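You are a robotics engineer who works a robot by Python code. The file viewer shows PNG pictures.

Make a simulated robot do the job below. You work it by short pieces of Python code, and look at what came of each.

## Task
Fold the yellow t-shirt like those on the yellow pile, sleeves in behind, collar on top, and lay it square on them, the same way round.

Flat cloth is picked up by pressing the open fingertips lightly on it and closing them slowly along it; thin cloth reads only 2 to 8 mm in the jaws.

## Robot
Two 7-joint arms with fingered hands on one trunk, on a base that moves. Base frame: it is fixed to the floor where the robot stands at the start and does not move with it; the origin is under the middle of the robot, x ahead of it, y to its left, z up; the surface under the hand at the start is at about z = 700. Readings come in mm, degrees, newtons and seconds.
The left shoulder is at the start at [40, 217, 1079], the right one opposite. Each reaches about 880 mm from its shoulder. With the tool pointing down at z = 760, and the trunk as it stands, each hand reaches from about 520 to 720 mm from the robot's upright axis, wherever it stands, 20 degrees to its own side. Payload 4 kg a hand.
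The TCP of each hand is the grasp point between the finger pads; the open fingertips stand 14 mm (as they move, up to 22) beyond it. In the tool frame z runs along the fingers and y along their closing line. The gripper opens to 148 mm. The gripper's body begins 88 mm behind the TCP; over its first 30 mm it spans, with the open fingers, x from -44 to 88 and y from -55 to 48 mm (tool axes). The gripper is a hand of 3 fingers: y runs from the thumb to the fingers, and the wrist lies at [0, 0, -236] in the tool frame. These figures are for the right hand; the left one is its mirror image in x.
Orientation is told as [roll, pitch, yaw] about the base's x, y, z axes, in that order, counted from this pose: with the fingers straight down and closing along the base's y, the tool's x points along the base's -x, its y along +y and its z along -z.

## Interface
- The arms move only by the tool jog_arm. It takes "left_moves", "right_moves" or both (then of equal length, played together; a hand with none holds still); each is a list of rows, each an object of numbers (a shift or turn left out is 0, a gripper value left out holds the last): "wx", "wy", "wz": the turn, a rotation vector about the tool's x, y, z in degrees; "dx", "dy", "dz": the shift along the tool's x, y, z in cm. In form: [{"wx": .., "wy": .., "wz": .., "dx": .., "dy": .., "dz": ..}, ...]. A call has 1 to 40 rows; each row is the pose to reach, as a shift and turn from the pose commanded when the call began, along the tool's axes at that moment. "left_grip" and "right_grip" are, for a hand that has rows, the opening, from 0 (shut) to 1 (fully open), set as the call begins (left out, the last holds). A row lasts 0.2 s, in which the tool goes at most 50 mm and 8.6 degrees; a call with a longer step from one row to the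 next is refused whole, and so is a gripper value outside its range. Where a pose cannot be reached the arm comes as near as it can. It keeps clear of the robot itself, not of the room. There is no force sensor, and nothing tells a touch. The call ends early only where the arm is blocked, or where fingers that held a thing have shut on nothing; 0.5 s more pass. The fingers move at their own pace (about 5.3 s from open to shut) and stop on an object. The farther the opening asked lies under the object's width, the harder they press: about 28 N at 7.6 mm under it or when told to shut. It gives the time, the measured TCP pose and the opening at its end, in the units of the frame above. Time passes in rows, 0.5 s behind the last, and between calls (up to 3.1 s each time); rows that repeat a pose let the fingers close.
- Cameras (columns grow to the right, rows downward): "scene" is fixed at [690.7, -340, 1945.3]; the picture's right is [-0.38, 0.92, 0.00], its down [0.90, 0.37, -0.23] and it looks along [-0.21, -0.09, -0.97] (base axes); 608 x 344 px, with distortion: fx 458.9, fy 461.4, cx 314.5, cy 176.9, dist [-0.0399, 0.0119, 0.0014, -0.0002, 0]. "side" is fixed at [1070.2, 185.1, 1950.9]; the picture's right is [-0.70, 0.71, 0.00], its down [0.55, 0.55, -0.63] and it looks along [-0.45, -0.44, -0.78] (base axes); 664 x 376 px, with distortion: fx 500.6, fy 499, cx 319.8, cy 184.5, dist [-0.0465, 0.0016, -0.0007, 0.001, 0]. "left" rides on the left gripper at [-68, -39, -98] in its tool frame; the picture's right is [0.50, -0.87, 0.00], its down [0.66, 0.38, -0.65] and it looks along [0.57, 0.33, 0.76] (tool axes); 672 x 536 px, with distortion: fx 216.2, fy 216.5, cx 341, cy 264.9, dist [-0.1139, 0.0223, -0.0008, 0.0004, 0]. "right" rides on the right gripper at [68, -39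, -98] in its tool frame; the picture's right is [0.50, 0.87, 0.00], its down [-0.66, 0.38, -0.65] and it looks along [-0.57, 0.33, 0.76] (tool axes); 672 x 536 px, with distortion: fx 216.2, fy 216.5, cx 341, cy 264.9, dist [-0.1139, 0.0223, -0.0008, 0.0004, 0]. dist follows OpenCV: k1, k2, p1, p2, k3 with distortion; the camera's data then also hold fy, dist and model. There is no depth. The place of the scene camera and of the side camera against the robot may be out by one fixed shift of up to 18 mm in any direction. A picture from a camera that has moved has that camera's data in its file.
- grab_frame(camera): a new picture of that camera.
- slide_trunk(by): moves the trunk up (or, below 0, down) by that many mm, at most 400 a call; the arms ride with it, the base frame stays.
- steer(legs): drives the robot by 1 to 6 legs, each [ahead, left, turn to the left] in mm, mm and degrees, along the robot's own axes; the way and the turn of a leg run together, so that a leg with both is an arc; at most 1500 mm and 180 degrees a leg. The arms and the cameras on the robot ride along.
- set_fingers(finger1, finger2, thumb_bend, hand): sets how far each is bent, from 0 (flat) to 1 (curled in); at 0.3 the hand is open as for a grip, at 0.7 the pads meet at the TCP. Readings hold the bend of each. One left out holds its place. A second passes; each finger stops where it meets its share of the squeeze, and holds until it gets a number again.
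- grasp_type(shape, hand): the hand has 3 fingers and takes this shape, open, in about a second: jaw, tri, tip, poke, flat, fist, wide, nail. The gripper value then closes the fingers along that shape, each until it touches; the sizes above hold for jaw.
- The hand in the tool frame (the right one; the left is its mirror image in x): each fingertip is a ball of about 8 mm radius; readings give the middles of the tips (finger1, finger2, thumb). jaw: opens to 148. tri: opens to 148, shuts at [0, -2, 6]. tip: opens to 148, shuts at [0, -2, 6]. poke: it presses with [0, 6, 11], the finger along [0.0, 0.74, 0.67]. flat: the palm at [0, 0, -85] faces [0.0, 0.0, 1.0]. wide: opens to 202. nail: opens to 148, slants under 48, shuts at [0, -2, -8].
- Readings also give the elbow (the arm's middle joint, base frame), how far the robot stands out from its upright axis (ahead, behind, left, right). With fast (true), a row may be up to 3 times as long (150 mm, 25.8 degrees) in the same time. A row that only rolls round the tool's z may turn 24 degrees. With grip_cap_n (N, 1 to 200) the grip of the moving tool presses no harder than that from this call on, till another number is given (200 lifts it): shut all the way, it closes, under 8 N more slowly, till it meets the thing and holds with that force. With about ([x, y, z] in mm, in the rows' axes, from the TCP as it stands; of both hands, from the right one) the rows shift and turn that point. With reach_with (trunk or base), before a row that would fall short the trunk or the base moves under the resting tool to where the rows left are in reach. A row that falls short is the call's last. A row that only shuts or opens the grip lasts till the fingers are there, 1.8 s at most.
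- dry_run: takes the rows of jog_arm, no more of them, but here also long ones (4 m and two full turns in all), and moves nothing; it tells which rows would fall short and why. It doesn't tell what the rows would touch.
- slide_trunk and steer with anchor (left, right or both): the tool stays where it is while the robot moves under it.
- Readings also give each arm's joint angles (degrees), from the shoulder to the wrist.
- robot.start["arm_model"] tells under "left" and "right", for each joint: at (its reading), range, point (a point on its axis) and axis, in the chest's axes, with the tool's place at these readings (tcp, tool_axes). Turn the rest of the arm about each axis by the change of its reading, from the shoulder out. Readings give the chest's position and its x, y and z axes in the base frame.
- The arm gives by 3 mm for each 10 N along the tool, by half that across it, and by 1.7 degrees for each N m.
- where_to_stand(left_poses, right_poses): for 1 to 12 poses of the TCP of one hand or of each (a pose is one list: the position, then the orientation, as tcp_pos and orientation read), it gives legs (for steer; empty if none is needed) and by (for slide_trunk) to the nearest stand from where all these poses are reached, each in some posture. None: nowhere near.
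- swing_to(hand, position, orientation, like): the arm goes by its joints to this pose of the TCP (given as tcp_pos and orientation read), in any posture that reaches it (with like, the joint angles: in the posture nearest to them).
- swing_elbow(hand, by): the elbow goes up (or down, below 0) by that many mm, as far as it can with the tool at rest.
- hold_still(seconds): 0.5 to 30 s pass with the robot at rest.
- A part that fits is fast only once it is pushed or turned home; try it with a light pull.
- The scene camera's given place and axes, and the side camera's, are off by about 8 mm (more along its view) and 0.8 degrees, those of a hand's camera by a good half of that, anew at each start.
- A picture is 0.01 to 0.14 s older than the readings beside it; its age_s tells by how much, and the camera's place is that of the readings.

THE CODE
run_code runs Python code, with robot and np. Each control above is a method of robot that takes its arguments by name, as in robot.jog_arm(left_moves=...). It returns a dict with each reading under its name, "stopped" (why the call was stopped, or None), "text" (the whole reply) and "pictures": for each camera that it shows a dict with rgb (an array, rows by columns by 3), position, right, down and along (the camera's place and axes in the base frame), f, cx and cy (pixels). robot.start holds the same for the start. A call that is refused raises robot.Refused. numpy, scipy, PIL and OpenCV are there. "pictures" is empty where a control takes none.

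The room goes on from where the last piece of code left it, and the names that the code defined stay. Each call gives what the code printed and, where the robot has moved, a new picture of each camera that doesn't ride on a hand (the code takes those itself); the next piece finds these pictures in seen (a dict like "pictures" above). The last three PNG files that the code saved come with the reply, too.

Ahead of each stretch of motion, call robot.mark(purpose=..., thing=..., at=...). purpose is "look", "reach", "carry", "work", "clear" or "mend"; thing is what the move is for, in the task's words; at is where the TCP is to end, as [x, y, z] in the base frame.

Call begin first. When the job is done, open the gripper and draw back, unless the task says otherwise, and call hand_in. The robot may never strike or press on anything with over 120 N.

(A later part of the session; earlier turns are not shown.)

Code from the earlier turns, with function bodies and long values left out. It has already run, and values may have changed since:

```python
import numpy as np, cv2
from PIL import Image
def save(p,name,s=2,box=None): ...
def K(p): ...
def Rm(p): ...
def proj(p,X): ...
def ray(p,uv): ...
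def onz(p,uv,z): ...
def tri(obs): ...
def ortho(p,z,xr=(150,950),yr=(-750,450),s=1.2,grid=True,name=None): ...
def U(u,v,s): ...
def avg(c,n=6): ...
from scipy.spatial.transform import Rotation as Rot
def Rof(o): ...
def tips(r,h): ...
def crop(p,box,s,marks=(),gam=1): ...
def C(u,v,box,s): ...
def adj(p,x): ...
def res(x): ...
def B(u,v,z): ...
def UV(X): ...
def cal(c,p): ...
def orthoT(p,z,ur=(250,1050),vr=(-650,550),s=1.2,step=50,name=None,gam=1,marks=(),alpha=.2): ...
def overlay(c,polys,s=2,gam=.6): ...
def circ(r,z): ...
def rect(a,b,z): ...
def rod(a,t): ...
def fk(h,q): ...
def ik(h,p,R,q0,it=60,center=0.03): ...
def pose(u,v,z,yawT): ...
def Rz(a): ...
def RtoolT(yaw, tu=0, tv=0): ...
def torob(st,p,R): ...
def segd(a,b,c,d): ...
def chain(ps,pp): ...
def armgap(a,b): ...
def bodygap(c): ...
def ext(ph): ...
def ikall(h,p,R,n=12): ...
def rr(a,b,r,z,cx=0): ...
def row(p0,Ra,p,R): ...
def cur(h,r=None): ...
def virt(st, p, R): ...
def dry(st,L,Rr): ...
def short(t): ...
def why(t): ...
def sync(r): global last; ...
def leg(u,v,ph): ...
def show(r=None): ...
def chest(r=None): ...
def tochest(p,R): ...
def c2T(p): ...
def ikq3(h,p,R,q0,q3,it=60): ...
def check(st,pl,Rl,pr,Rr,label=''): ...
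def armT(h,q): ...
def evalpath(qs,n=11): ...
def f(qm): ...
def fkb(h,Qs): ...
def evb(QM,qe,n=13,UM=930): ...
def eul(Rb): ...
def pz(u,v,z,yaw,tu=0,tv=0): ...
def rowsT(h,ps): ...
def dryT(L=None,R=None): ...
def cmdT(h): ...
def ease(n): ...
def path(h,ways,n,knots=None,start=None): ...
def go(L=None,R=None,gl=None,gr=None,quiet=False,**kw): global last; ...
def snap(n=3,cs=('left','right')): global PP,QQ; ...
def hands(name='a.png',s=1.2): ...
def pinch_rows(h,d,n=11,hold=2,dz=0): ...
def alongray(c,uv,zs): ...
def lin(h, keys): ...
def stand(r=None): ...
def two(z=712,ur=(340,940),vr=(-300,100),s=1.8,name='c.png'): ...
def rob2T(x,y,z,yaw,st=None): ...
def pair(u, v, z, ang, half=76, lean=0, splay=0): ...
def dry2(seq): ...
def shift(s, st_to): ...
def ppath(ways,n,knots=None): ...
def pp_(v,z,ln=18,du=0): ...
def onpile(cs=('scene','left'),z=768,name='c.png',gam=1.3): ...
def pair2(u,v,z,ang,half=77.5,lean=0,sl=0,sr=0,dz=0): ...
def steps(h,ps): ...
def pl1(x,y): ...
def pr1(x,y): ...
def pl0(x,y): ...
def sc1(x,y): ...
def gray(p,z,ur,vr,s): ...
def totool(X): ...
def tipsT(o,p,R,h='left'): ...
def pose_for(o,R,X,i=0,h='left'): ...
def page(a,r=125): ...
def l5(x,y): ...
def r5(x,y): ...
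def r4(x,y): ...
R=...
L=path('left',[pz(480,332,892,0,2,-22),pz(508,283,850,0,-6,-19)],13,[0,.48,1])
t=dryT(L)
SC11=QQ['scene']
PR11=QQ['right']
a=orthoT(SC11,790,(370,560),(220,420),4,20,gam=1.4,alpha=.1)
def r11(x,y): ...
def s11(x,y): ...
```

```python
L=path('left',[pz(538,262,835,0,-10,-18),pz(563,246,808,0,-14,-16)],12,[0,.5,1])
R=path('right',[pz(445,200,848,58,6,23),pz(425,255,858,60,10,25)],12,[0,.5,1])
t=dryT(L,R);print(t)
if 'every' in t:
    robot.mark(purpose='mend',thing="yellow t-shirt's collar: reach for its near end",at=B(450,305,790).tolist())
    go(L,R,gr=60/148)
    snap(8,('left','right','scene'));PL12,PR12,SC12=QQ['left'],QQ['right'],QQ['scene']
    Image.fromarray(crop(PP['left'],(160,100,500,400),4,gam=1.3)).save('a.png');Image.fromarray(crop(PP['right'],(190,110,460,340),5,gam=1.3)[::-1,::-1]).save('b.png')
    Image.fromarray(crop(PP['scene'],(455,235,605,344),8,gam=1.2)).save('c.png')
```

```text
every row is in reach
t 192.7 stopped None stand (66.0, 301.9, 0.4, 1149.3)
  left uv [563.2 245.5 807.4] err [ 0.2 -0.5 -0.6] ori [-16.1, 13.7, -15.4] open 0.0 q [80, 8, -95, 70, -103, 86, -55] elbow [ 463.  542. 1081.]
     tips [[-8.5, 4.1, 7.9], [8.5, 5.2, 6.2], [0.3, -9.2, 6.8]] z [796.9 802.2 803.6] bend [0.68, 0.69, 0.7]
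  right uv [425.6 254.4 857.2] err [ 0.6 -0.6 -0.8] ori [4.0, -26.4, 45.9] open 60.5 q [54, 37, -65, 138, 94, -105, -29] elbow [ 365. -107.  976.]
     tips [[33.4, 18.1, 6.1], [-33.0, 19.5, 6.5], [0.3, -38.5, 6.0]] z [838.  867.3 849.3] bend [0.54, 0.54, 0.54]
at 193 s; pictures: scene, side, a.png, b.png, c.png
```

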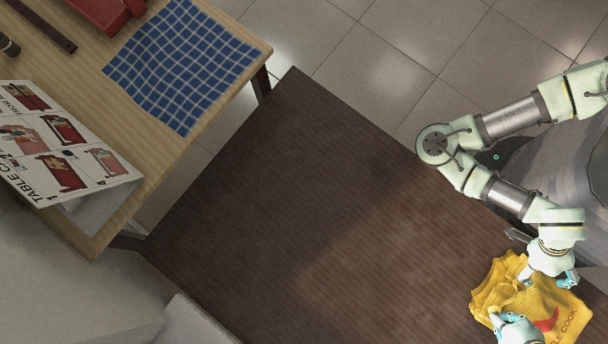

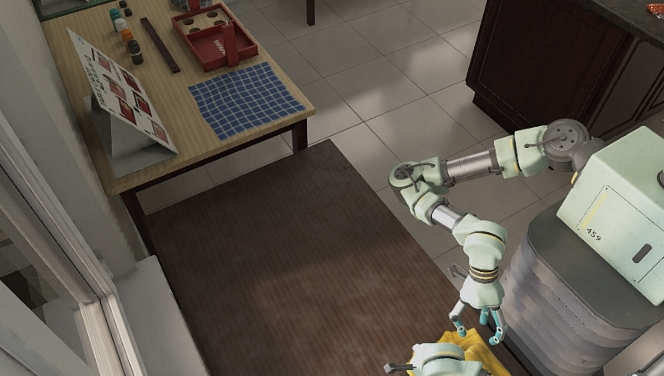

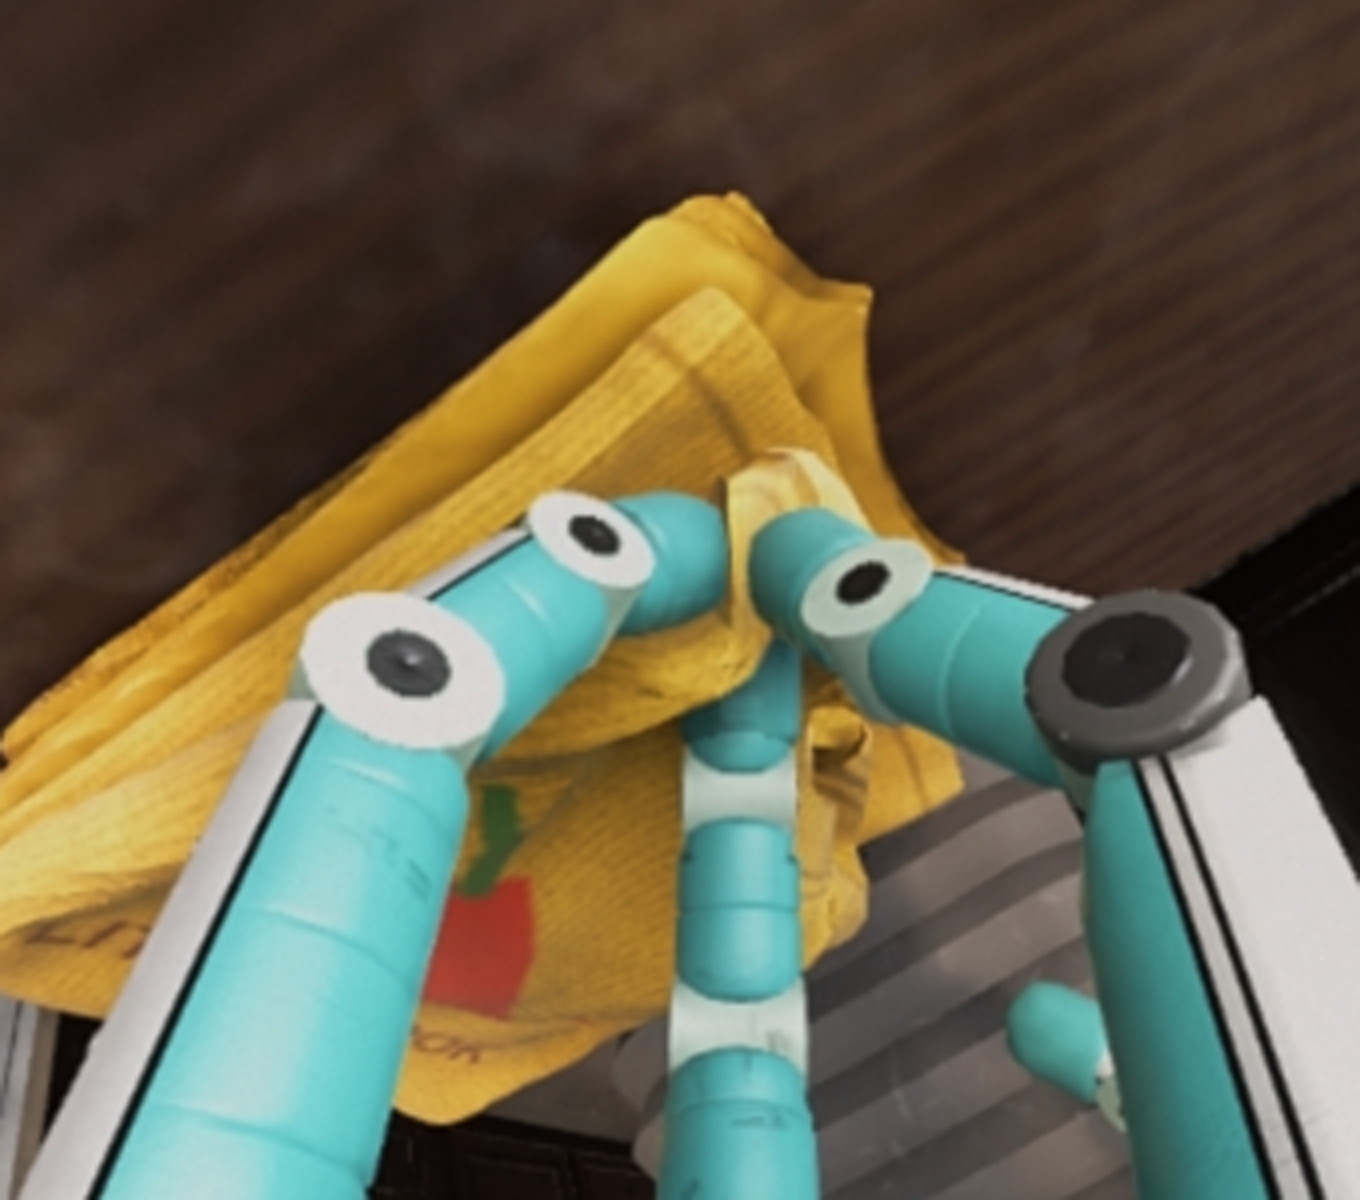

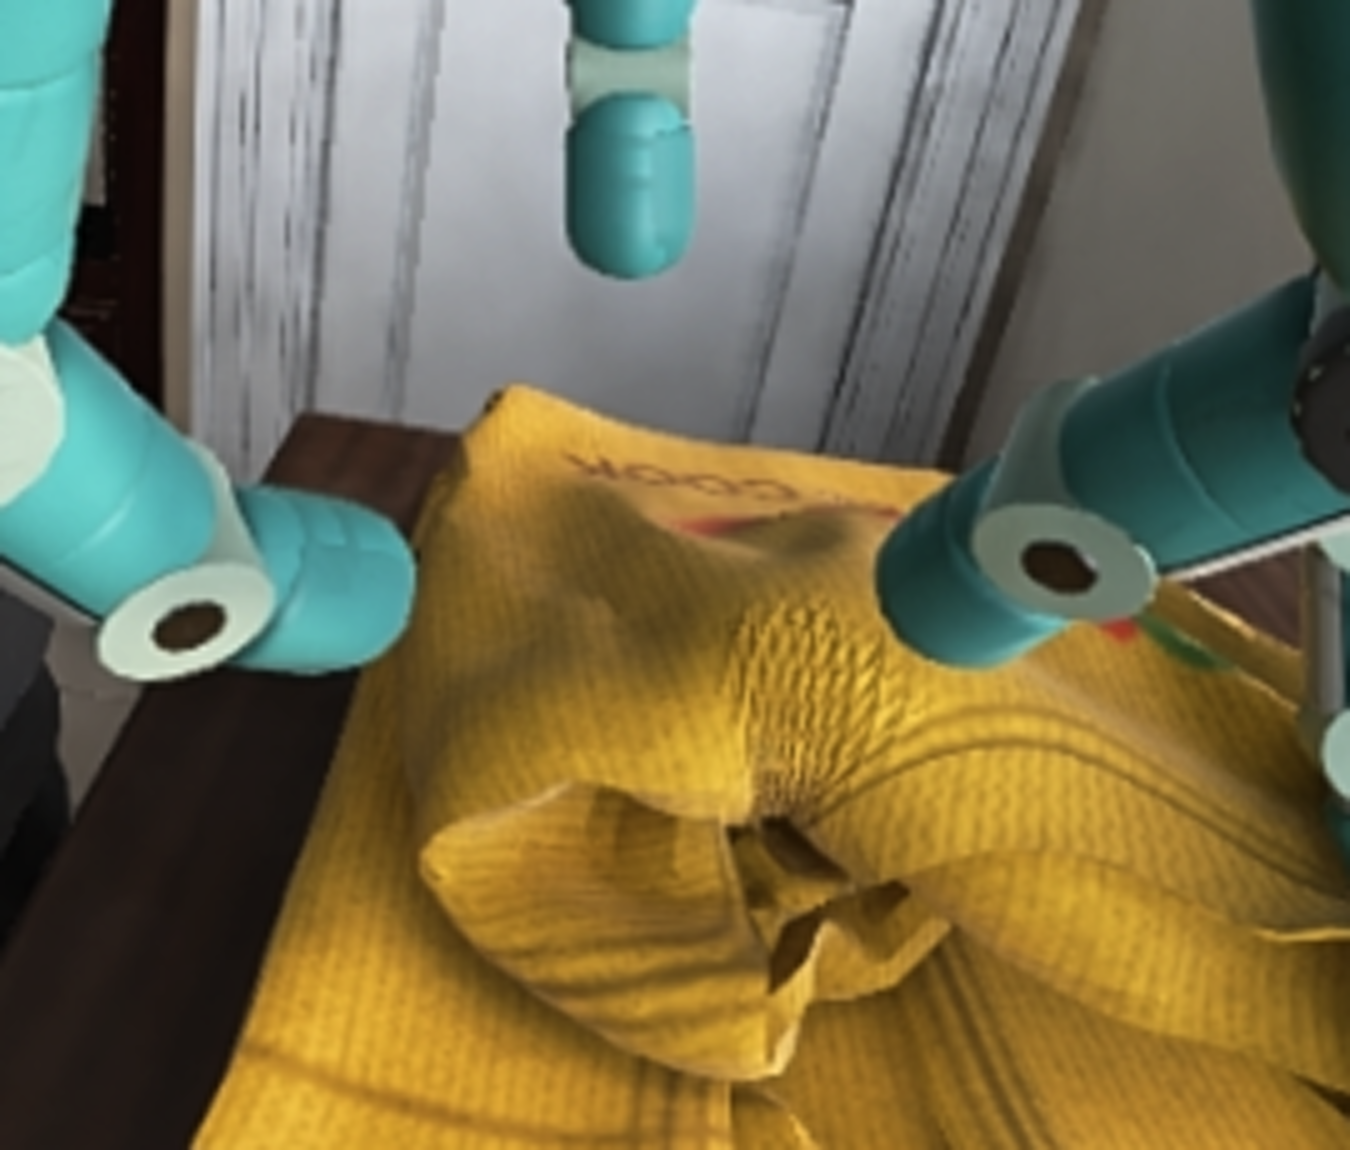

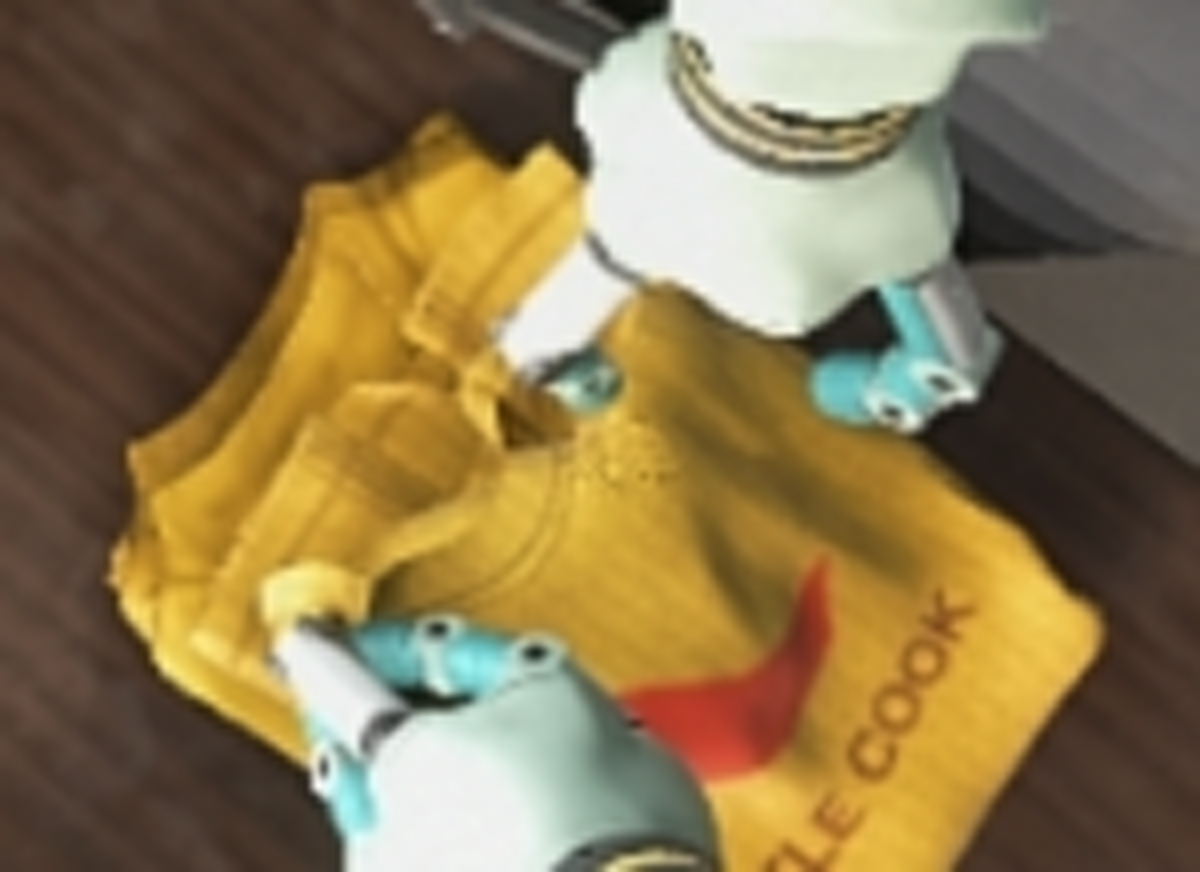

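```python
R=path('right',[pz(438,222,822,60,6,38)],9)
t=dryT(None,R);print(t)
if 'every' in t:
    go(None,R,gr=50/148)
    snap(10,('left','right','scene'));PL13,PR13,SC13=QQ['left'],QQ['right'],QQ['scene']
    Image.fromarray(crop(PR13,(250,160,420,290),8,gam=1.0)[::-1,::-1]).save('a.png')
    Image.fromarray(crop(PR12,(260,110,400,230),9,gam=.9)[::-1,::-1]).save('b.png')
    Image.fromarray(crop(PP['scene'],(480,255,570,325),13,gam=1.2)).save('c.png')
    print(UV(PR12['position']),UV(PR13['position']))
```

```text
every row is in reach
t 194.9 stopped None stand (65.8, 301.6, 0.4, 1149.0)
  left uv [563.1 244.8 808. ] err [ 0.1 -1.2  0. ] ori [-16.1, 13.7, -15.4] open 0.0 q [80, 8, -95, 70, -103, 86, -54] elbow [ 463.  542. 1081.]
     tips [[-8.5, 4.1, 7.9], [8.5, 5.2, 6.2], [0.3, -9.2, 6.8]] z [797.5 802.8 804.2] bend [0.68, 0.69, 0.7]
  right uv [438.9 221.  821.4] err [ 0.9 -1.  -0.6] ori [15.5, -35.7, 41.7] open 49.4 q [35, 46, -50, 129, 94, -83, -63] elbow [ 281. -159.  941.]
     tips [[29.4, 15.5, 6.8], [-28.7, 16.6, 5.7], [-0.8, -33.2, 5.7]] z [802.3 837.3 810.2] bend [0.56, 0.56, 0.57]
[411.00026011 144.83087452 910.3226589 ] [430.46183571 101.87496651 849.41223337]
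at 196 s; pictures: scene, side, a.png, b.png, c.png
```

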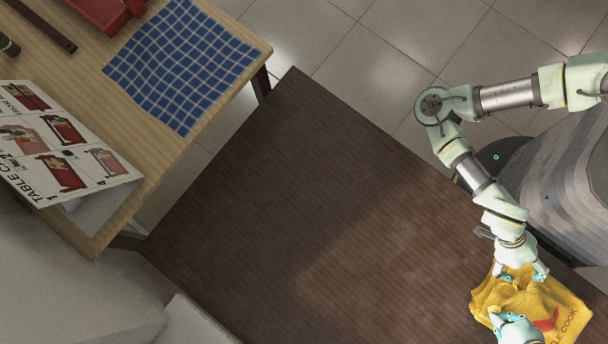

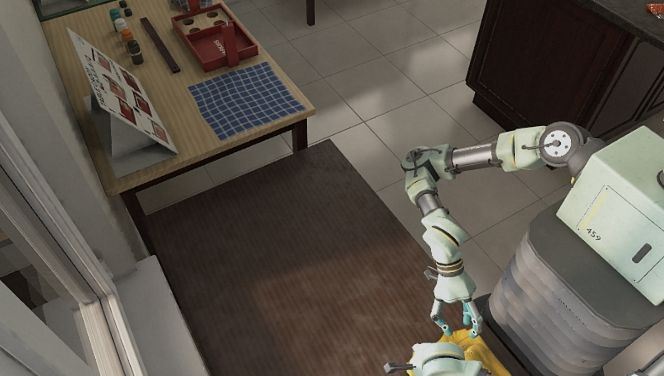

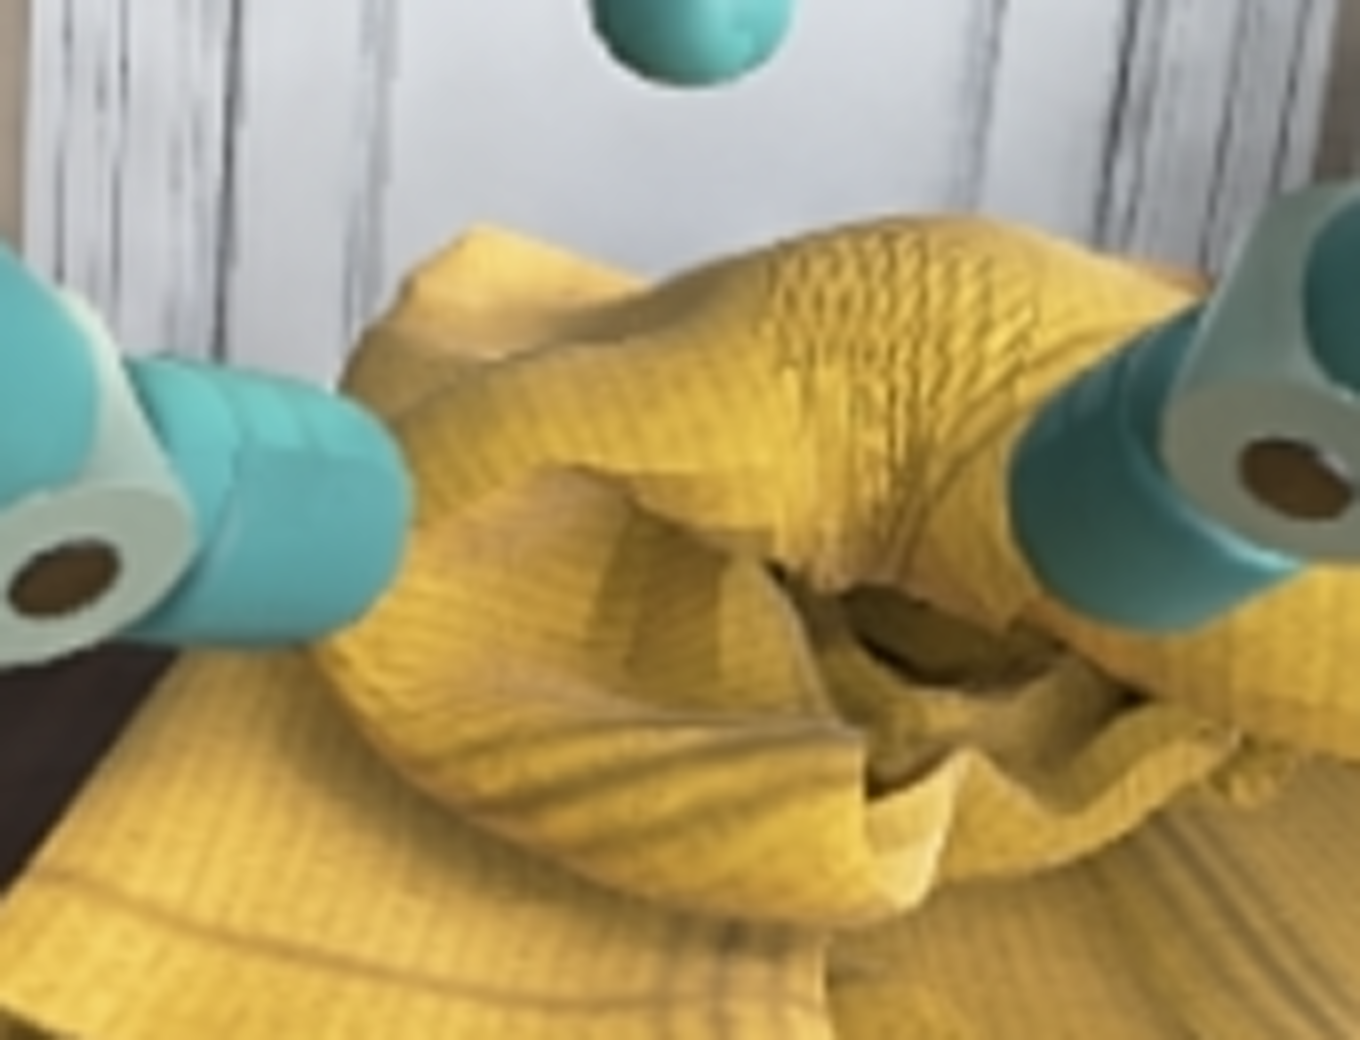

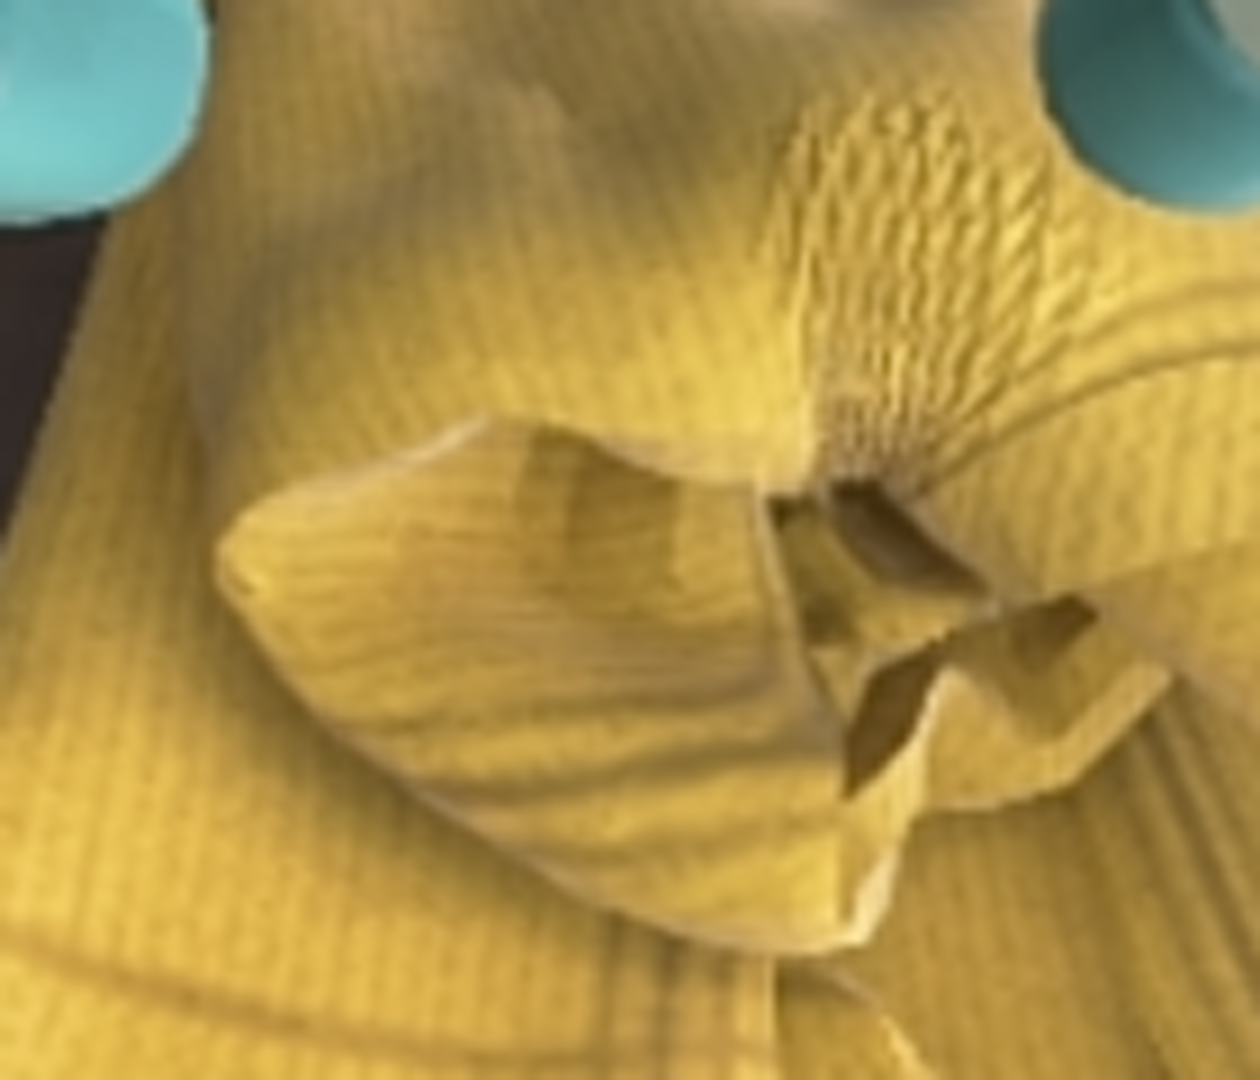

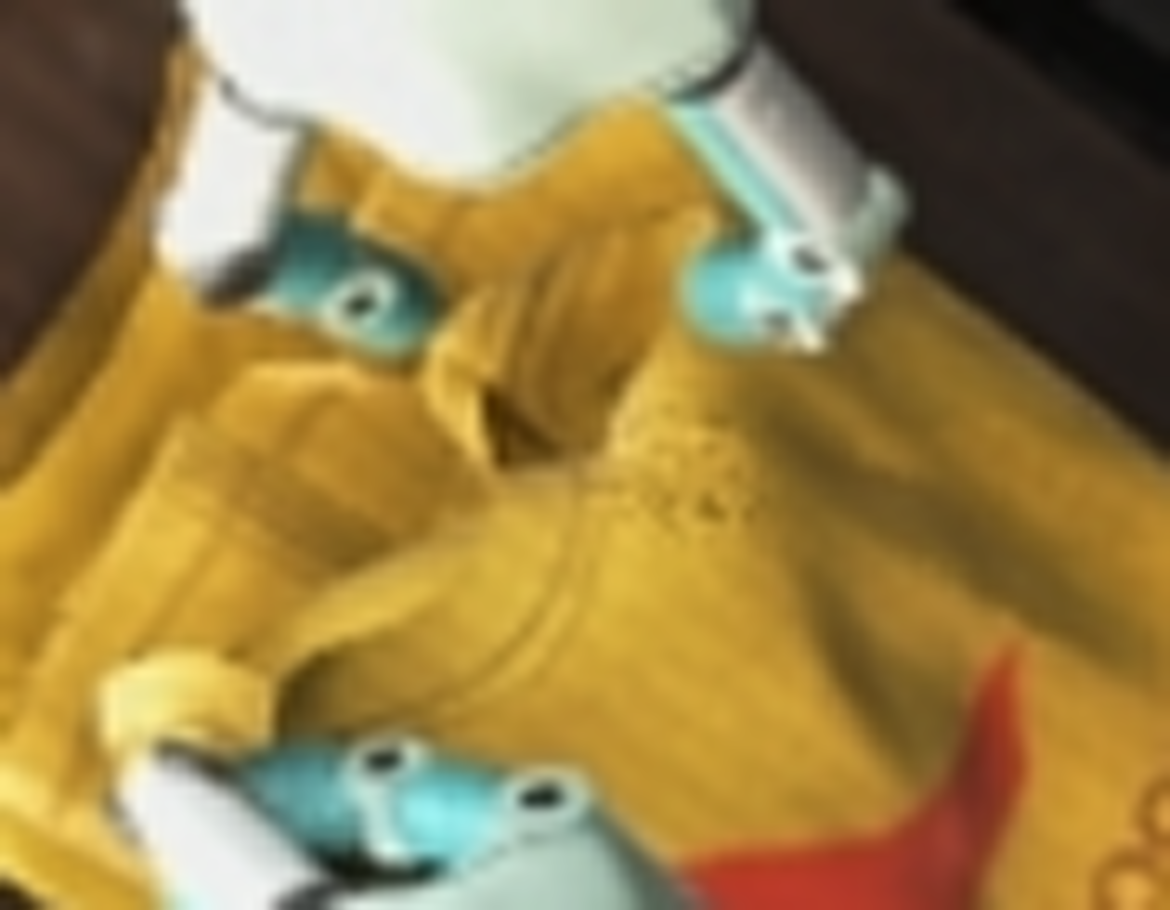

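```python
def r13(x,y): return (PR13,(250+(1359-x+.5)/8-.5,160+(1039-y+.5)/8-.5))
def r12(x,y): return (PR12,(260+(1259-x+.5)/9-.5,110+(1079-y+.5)/9-.5))
def s13(x,y): return (SC13,(480+(x+.5)/13-.5,255+(y+.5)/13-.5))
F={'left corner':[r13(315,645),r12(218,560),s13(680,210)],
'brow peak':[r13(570,465),r12(492,418)],
'brow inner':[r13(795,540),r12(808,490),s13(610,445)],
'shoulder pt':[r13(863,735),r12(843,745),s13(480,372)],
'seam notch':[r13(868,800),r12(848,800),s13(480,395)],
'Z peak':[r13(965,748),r12(945,668),s13(497,468)],
'front tip':[r13(920,905),r12(862,940),s13(425,375)],
'rib stitch':[r13(885,590),r12(925,495),s13(578,470)],
'hem corner seam':[r13(825,1000),r12(772,1062)],
'wrinkle top':[r13(930,220),r12(915,100),s13(735,500)],
}
for k,o in F.items():
    X,e=tri(o);print(k,UV(X).round(),e)
print('seam inner',[UV(onz(*r13(765,565),z)).round() for z in (765,770,775,780)])
a=orthoT(SC13,780,(370,580),(190,400),4,20,gam=1.4,alpha=.1)
Image.fromarray(a).save('a.png')
```

```text
left corner [407. 261. 770.] [1.1, 2.2, 2.0]
brow peak [429. 266. 789.] [1.1, 1.1]
brow inner [456. 268. 782.] [2.2, 1.1, 1.1]
shoulder pt [459. 246. 774.] [1.1, 2.4, 1.4]
seam notch [461. 249. 766.] [0.9, 1.1, 0.8]
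Z peak [472. 259. 768.] [2.2, 2.7, 1.4]
front tip [464. 240. 761.] [1.8, 0.5, 1.3]
rib stitch [465. 267. 781.] [2.9, 3.6, 1.0]
hem corner seam [457. 234. 753.] [0.0, 0.0]
wrinkle top [462. 280. 816.] [3.6, 2.0, 1.7]
seam inner [array([455., 302., 765.]), array([454., 291., 770.]), array([452., 279., 775.]), array([451., 267., 780.])]
at 196 s; pictures: a.png
```

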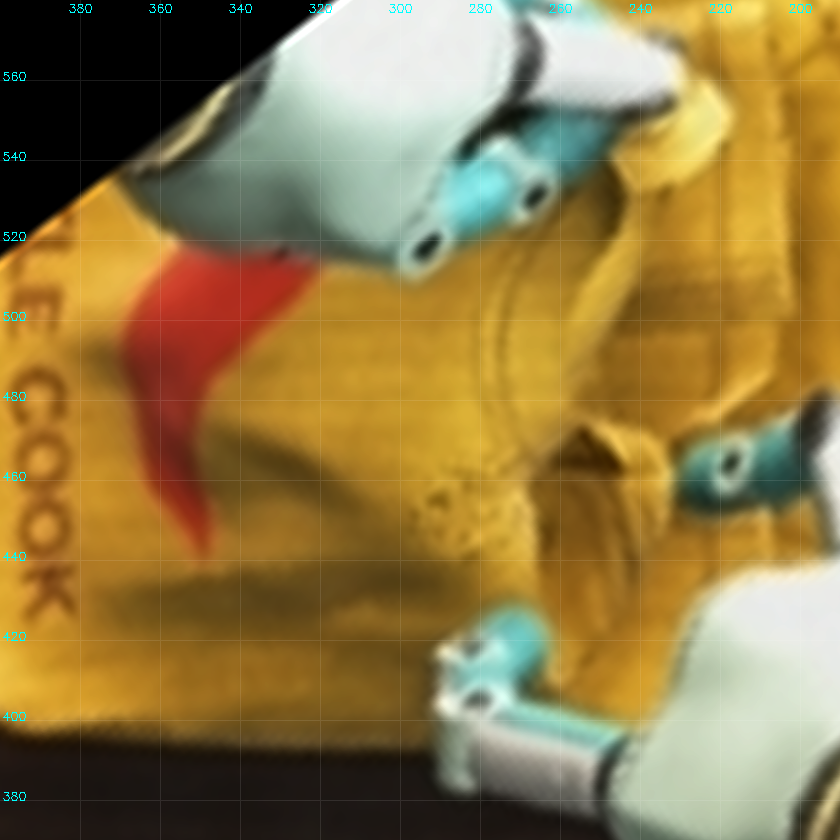

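```python
L=path('left',[pz(520,285,862,0,-7,-19),pz(490,340,903,0,0,-22),pz(482,392,926,0,5,-25)],15,[0,.36,.7,1])
R=path('right',[pz(440,205,830,60,5,36)],15)
t=dryT(L);print(t)
if 'every' in t:
    robot.mark(purpose='mend',thing="yellow t-shirt's collar: lift it to free the tucked near end",at=B(482,392,926).tolist())
    go(L)
    snap(10,('left','right','scene'));PL14,PR14,SC14=QQ['left'],QQ['right'],QQ['scene']
    Image.fromarray(crop(PR14,(220,160,450,380),5,gam=1.1)[::-1,::-1]).save('a.png')
    Image.fromarray(crop(PL14,(270,90,460,260),7,gam=1.3)).save('b.png')
    Image.fromarray(crop(PP['scene'],(490,255,608,344),10,gam=1.2)).save('c.png')
```

```text
every row is in reach
t 199.9 stopped None stand (65.1, 302.7, 0.4, 1149.0)
  left uv [482.8 391.  926. ] err [ 0.8 -1.   0. ] ori [-24.9, -4.7, -15.4] open 0.0 q [87, 45, -88, 125, -114, 78, -33] elbow [ 381.  758. 1136.]
     tips [[-8.5, 4.1, 7.9], [8.5, 5.2, 6.2], [0.3, -9.2, 6.8]] z [917.8 917.5 923.7] bend [0.68, 0.69, 0.7]
  right uv [438.9 221.8 821.6] err [ 0.9 -0.2 -0.4] ori [15.5, -35.7, 41.7] open 49.4 q [35, 46, -50, 129, 94, -83, -63] elbow [ 281. -159.  941.]
     tips [[29.4, 15.5, 6.8], [-28.7, 16.6, 5.7], [-0.8, -33.2, 5.7]] z [802.5 837.5 810.4] bend [0.56, 0.56, 0.57]
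at 201 s; pictures: scene, side, a.png, b.png, c.png
```

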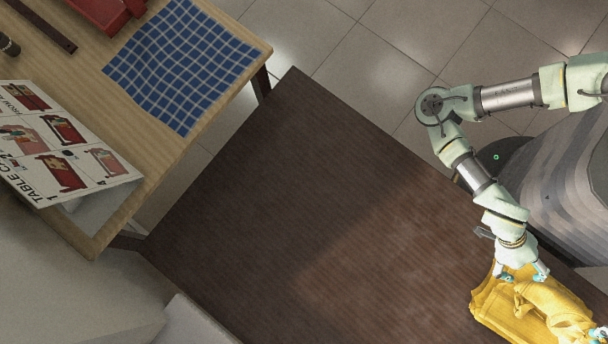

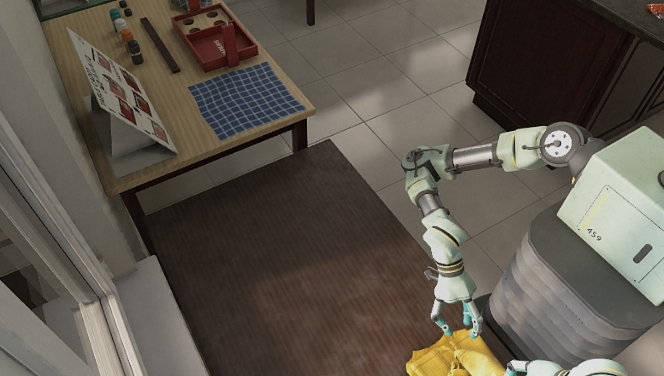

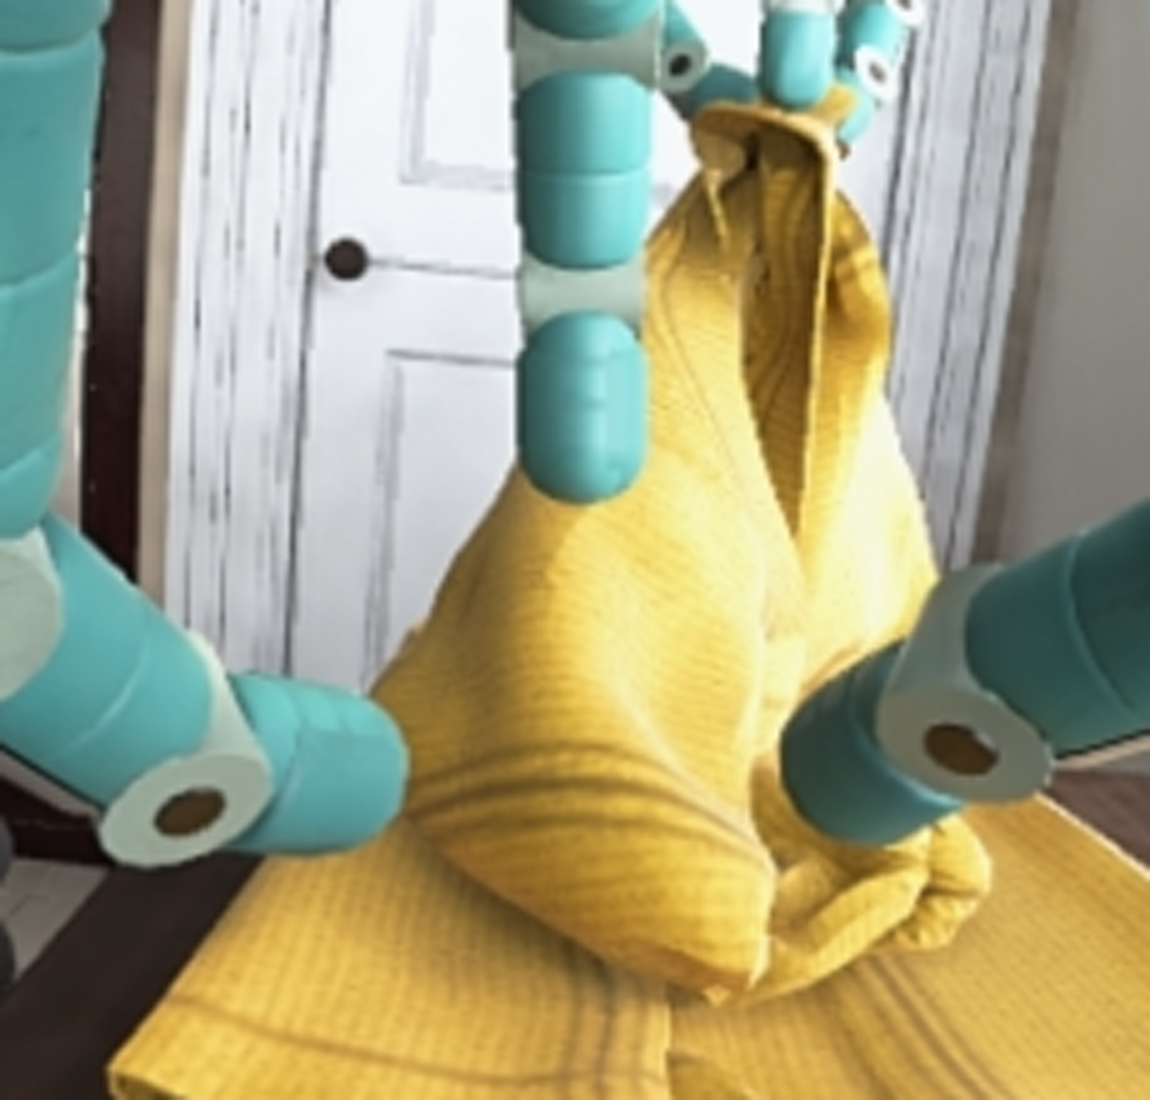

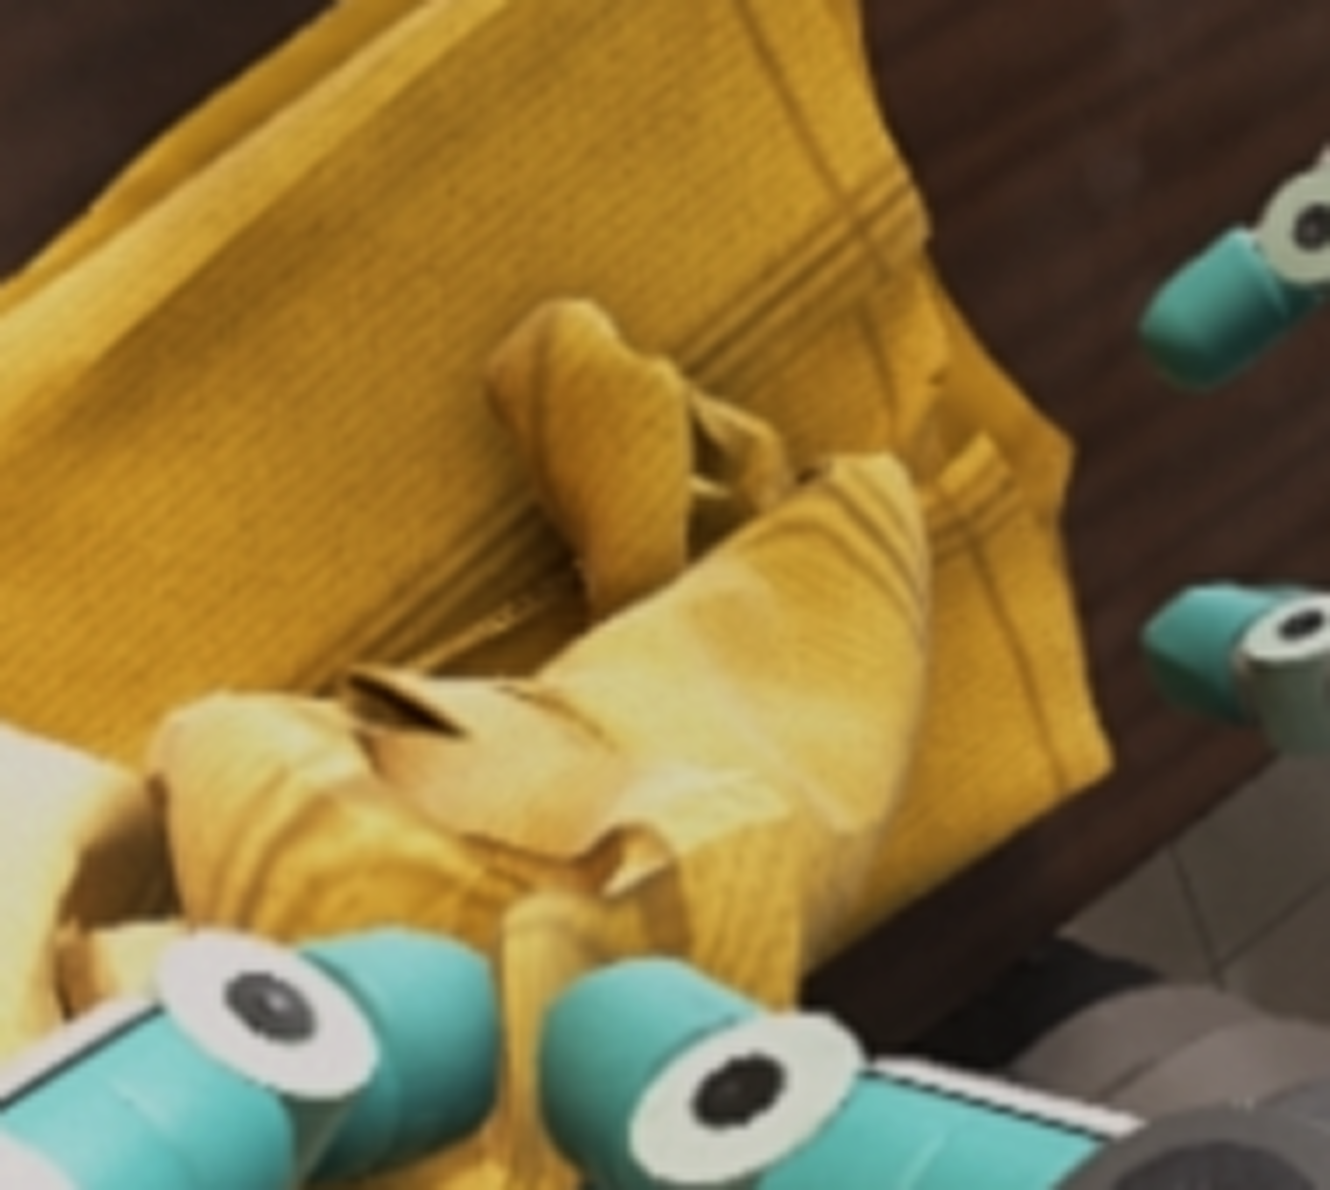

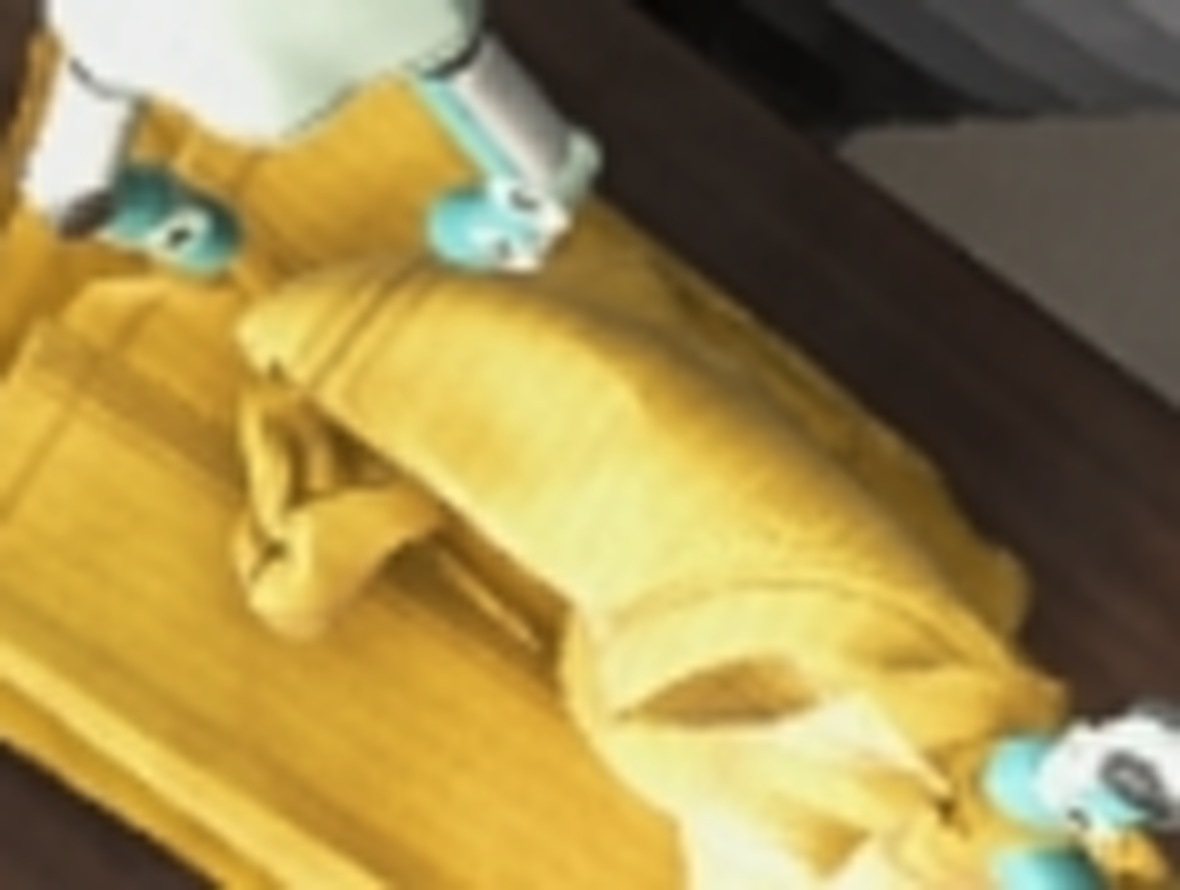

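```python
def r14(x,y): return (PR14,(220+(1149-x+.5)/5-.5,160+(1099-y+.5)/5-.5))
def l14(x,y): return (PL14,(270+(x+.5)/7-.5,90+(y+.5)/7-.5))
def s14(x,y): return (SC14,(490+(x+.5)/10-.5,255+(y+.5)/10-.5))
F={'shoulder pt':[r14(770,875),l14(830,462),s14(308,392)],
'neck pt':[r14(760,640),l14(535,680),s14(578,605)],
'V bottom':[r14(797,540),l14(350,675),s14(615,715)],
'bunch tip':[r14(990,880),l14(560,300),s14(290,635)],
'front tip':[r14(715,1000),l14(895,460),s14(240,325)]}
for k,o in F.items():
    X,e=tri(o);print(k,UV(X).round(),e,UV(tri(o[1:])[0]).round(),UV(tri([o[0],o[2]])[0]).round())
ims=[orthoT(P_,795,(390,550),(230,400),4.4,10,gam=1.6,alpha=.1) for P_ in (SC14,PL14)]
Image.fromarray(np.hstack(ims)).save('a.png')
print(UV(PL14['position']))
for yaw,tu,tv in ((90,-30,20),(90,-35,25),(85,-25,25),(80,-40,25)):
    R=[pz(490,255,830,75,-15,28),pz(480,290,815,yaw,tu,tv),pz(462,308,800,yaw,tu,tv),pz(430,260,810,45,-15,35),pz(397,208,772,10,0,45)]
    L=[cmdT('left')]*3+[pz(530,290,870,0,-7,-19),pz(570,240,775,0,-14,-16)]
    print(yaw,tu,tv,dryT(L,R))
```

```text
shoulder pt [476. 264. 772.] [1.1, 1.9, 2.2] [476. 265. 776.] [475. 266. 771.]
neck pt [482. 336. 794.] [2.2, 0.6, 1.8] [482. 336. 796.] [483. 336. 793.]
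V bottom [499. 358. 809.] [5.4, 5.4, 6.3] [497. 359. 790.] [497. 351. 812.]
bunch tip [525. 293. 763.] [3.5, 2.3, 4.6] [525. 294. 773.] [525. 296. 760.]
front tip [467. 247. 759.] [1.8, 1.7, 2.1] [469. 247. 764.] [467. 250. 756.]
[ 541.32611318  395.96745112 1033.45399218]
90 -30 20 every row is in reach
90 -35 25 every row is in reach
85 -25 25 every row is in reach
80 -40 25 every row is in reach
at 201 s; pictures: scene, side, a.png
```

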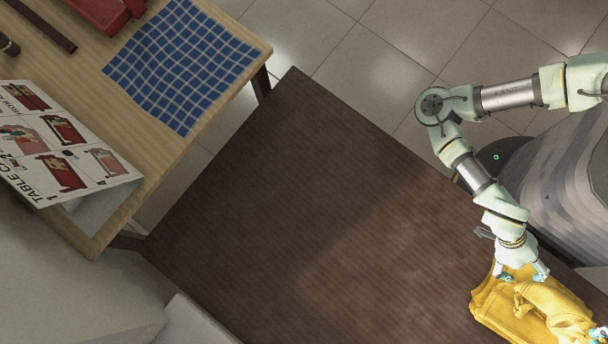

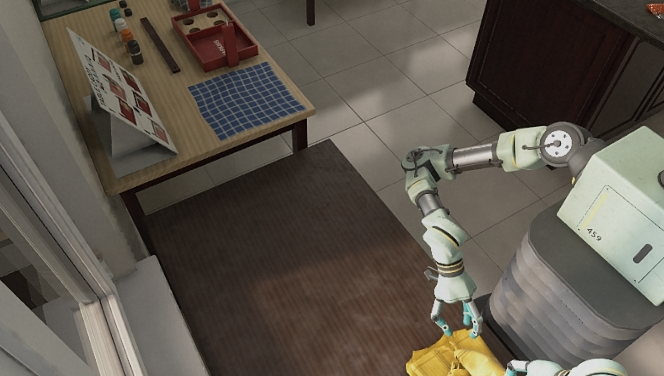

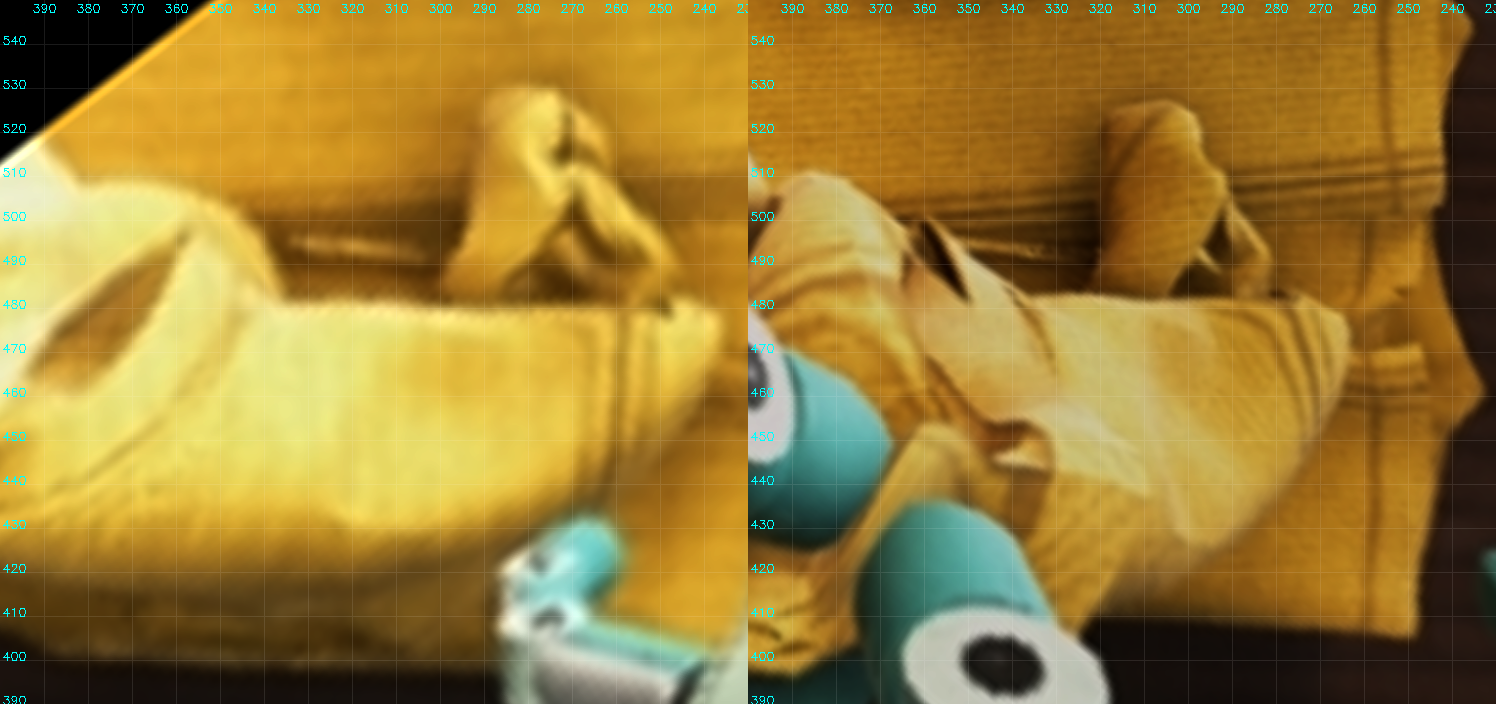

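```python
Rg=RtoolT(90,-48,0);Rg=Rot.from_euler('x',15,degrees=True).as_matrix()@Rg
a=pose_for(55,Rg,(502,317,773),2,'right');b=pose_for(55,Rg,(474,317,773),2,'right')
print(a[0].round(),tipsT(55,*a,'right').round().tolist(),tipsT(55,*b,'right').round().tolist(),'cam',(b[0]+Rg@[68,-39,-98]).round(),'wrist',(b[0]+Rg@[0,0,-236]).round())
R=path('right',[pz(480,255,838,72,-18,28),(a[0]+[8,-6,24],Rg),a],19,[0,.42,.8,1])
t=dryT(None,R+[b]);print(t,steps('right',R))
if 'every' in t and steps('right',R)[1]<8.5:
    robot.mark(purpose='mend',thing="near shoulder seam of the yellow t-shirt: reach to grip it",at=B(*b[0]).tolist())
    go(None,R,gr=55/148)
    snap(8,('left','right','scene'));PL15,PR15=QQ['left'],QQ['right']
    save(PP['right'],'a.png',2)
    Image.fromarray(crop(PL15,(230,60,460,260),6,gam=1.3)).save('b.png')
```

```text
[483. 309. 802.] [[466.0, 277.0, 803.0], [466.0, 336.0, 819.0], [502.0, 317.0, 773.0]] [[438.0, 277.0, 803.0], [438.0, 336.0, 819.0], [474.0, 317.0, 773.0]] cam [554. 234. 820.] wrist [630. 268. 955.]
every row is in reach (np.float64(12.6), np.float64(8.1))
t 205.8 stopped None stand (66.2, 303.9, 0.4, 1149.3)
  left uv [482.4 392.  925.4] err [ 0.4 -0.  -0.6] ori [-24.9, -4.7, -15.4] open 0.0 q [87, 45, -88, 125, -114, 78, -33] elbow [ 381.  758. 1136.]
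     tips [[-8.5, 4.1, 7.9], [8.5, 5.2, 6.2], [0.3, -9.2, 6.8]] z [917.2 916.9 923.1] bend [0.68, 0.69, 0.7]
  right uv [482.8 309.3 802.6] err [0.1 0.2 0.2] ori [48.0, -15.1, 74.5] open 54.6 q [64, 4, -73, 52, 160, -142, -80] elbow [441.  90. 997.]
     tips [[30.2, 18.1, 5.7], [-30.4, 17.6, 5.7], [0.1, -34.6, 6.0]] z [804.  819.5 773.9] bend [0.55, 0.55, 0.55]
at 206 s; pictures: scene, side, a.png, b.png
```

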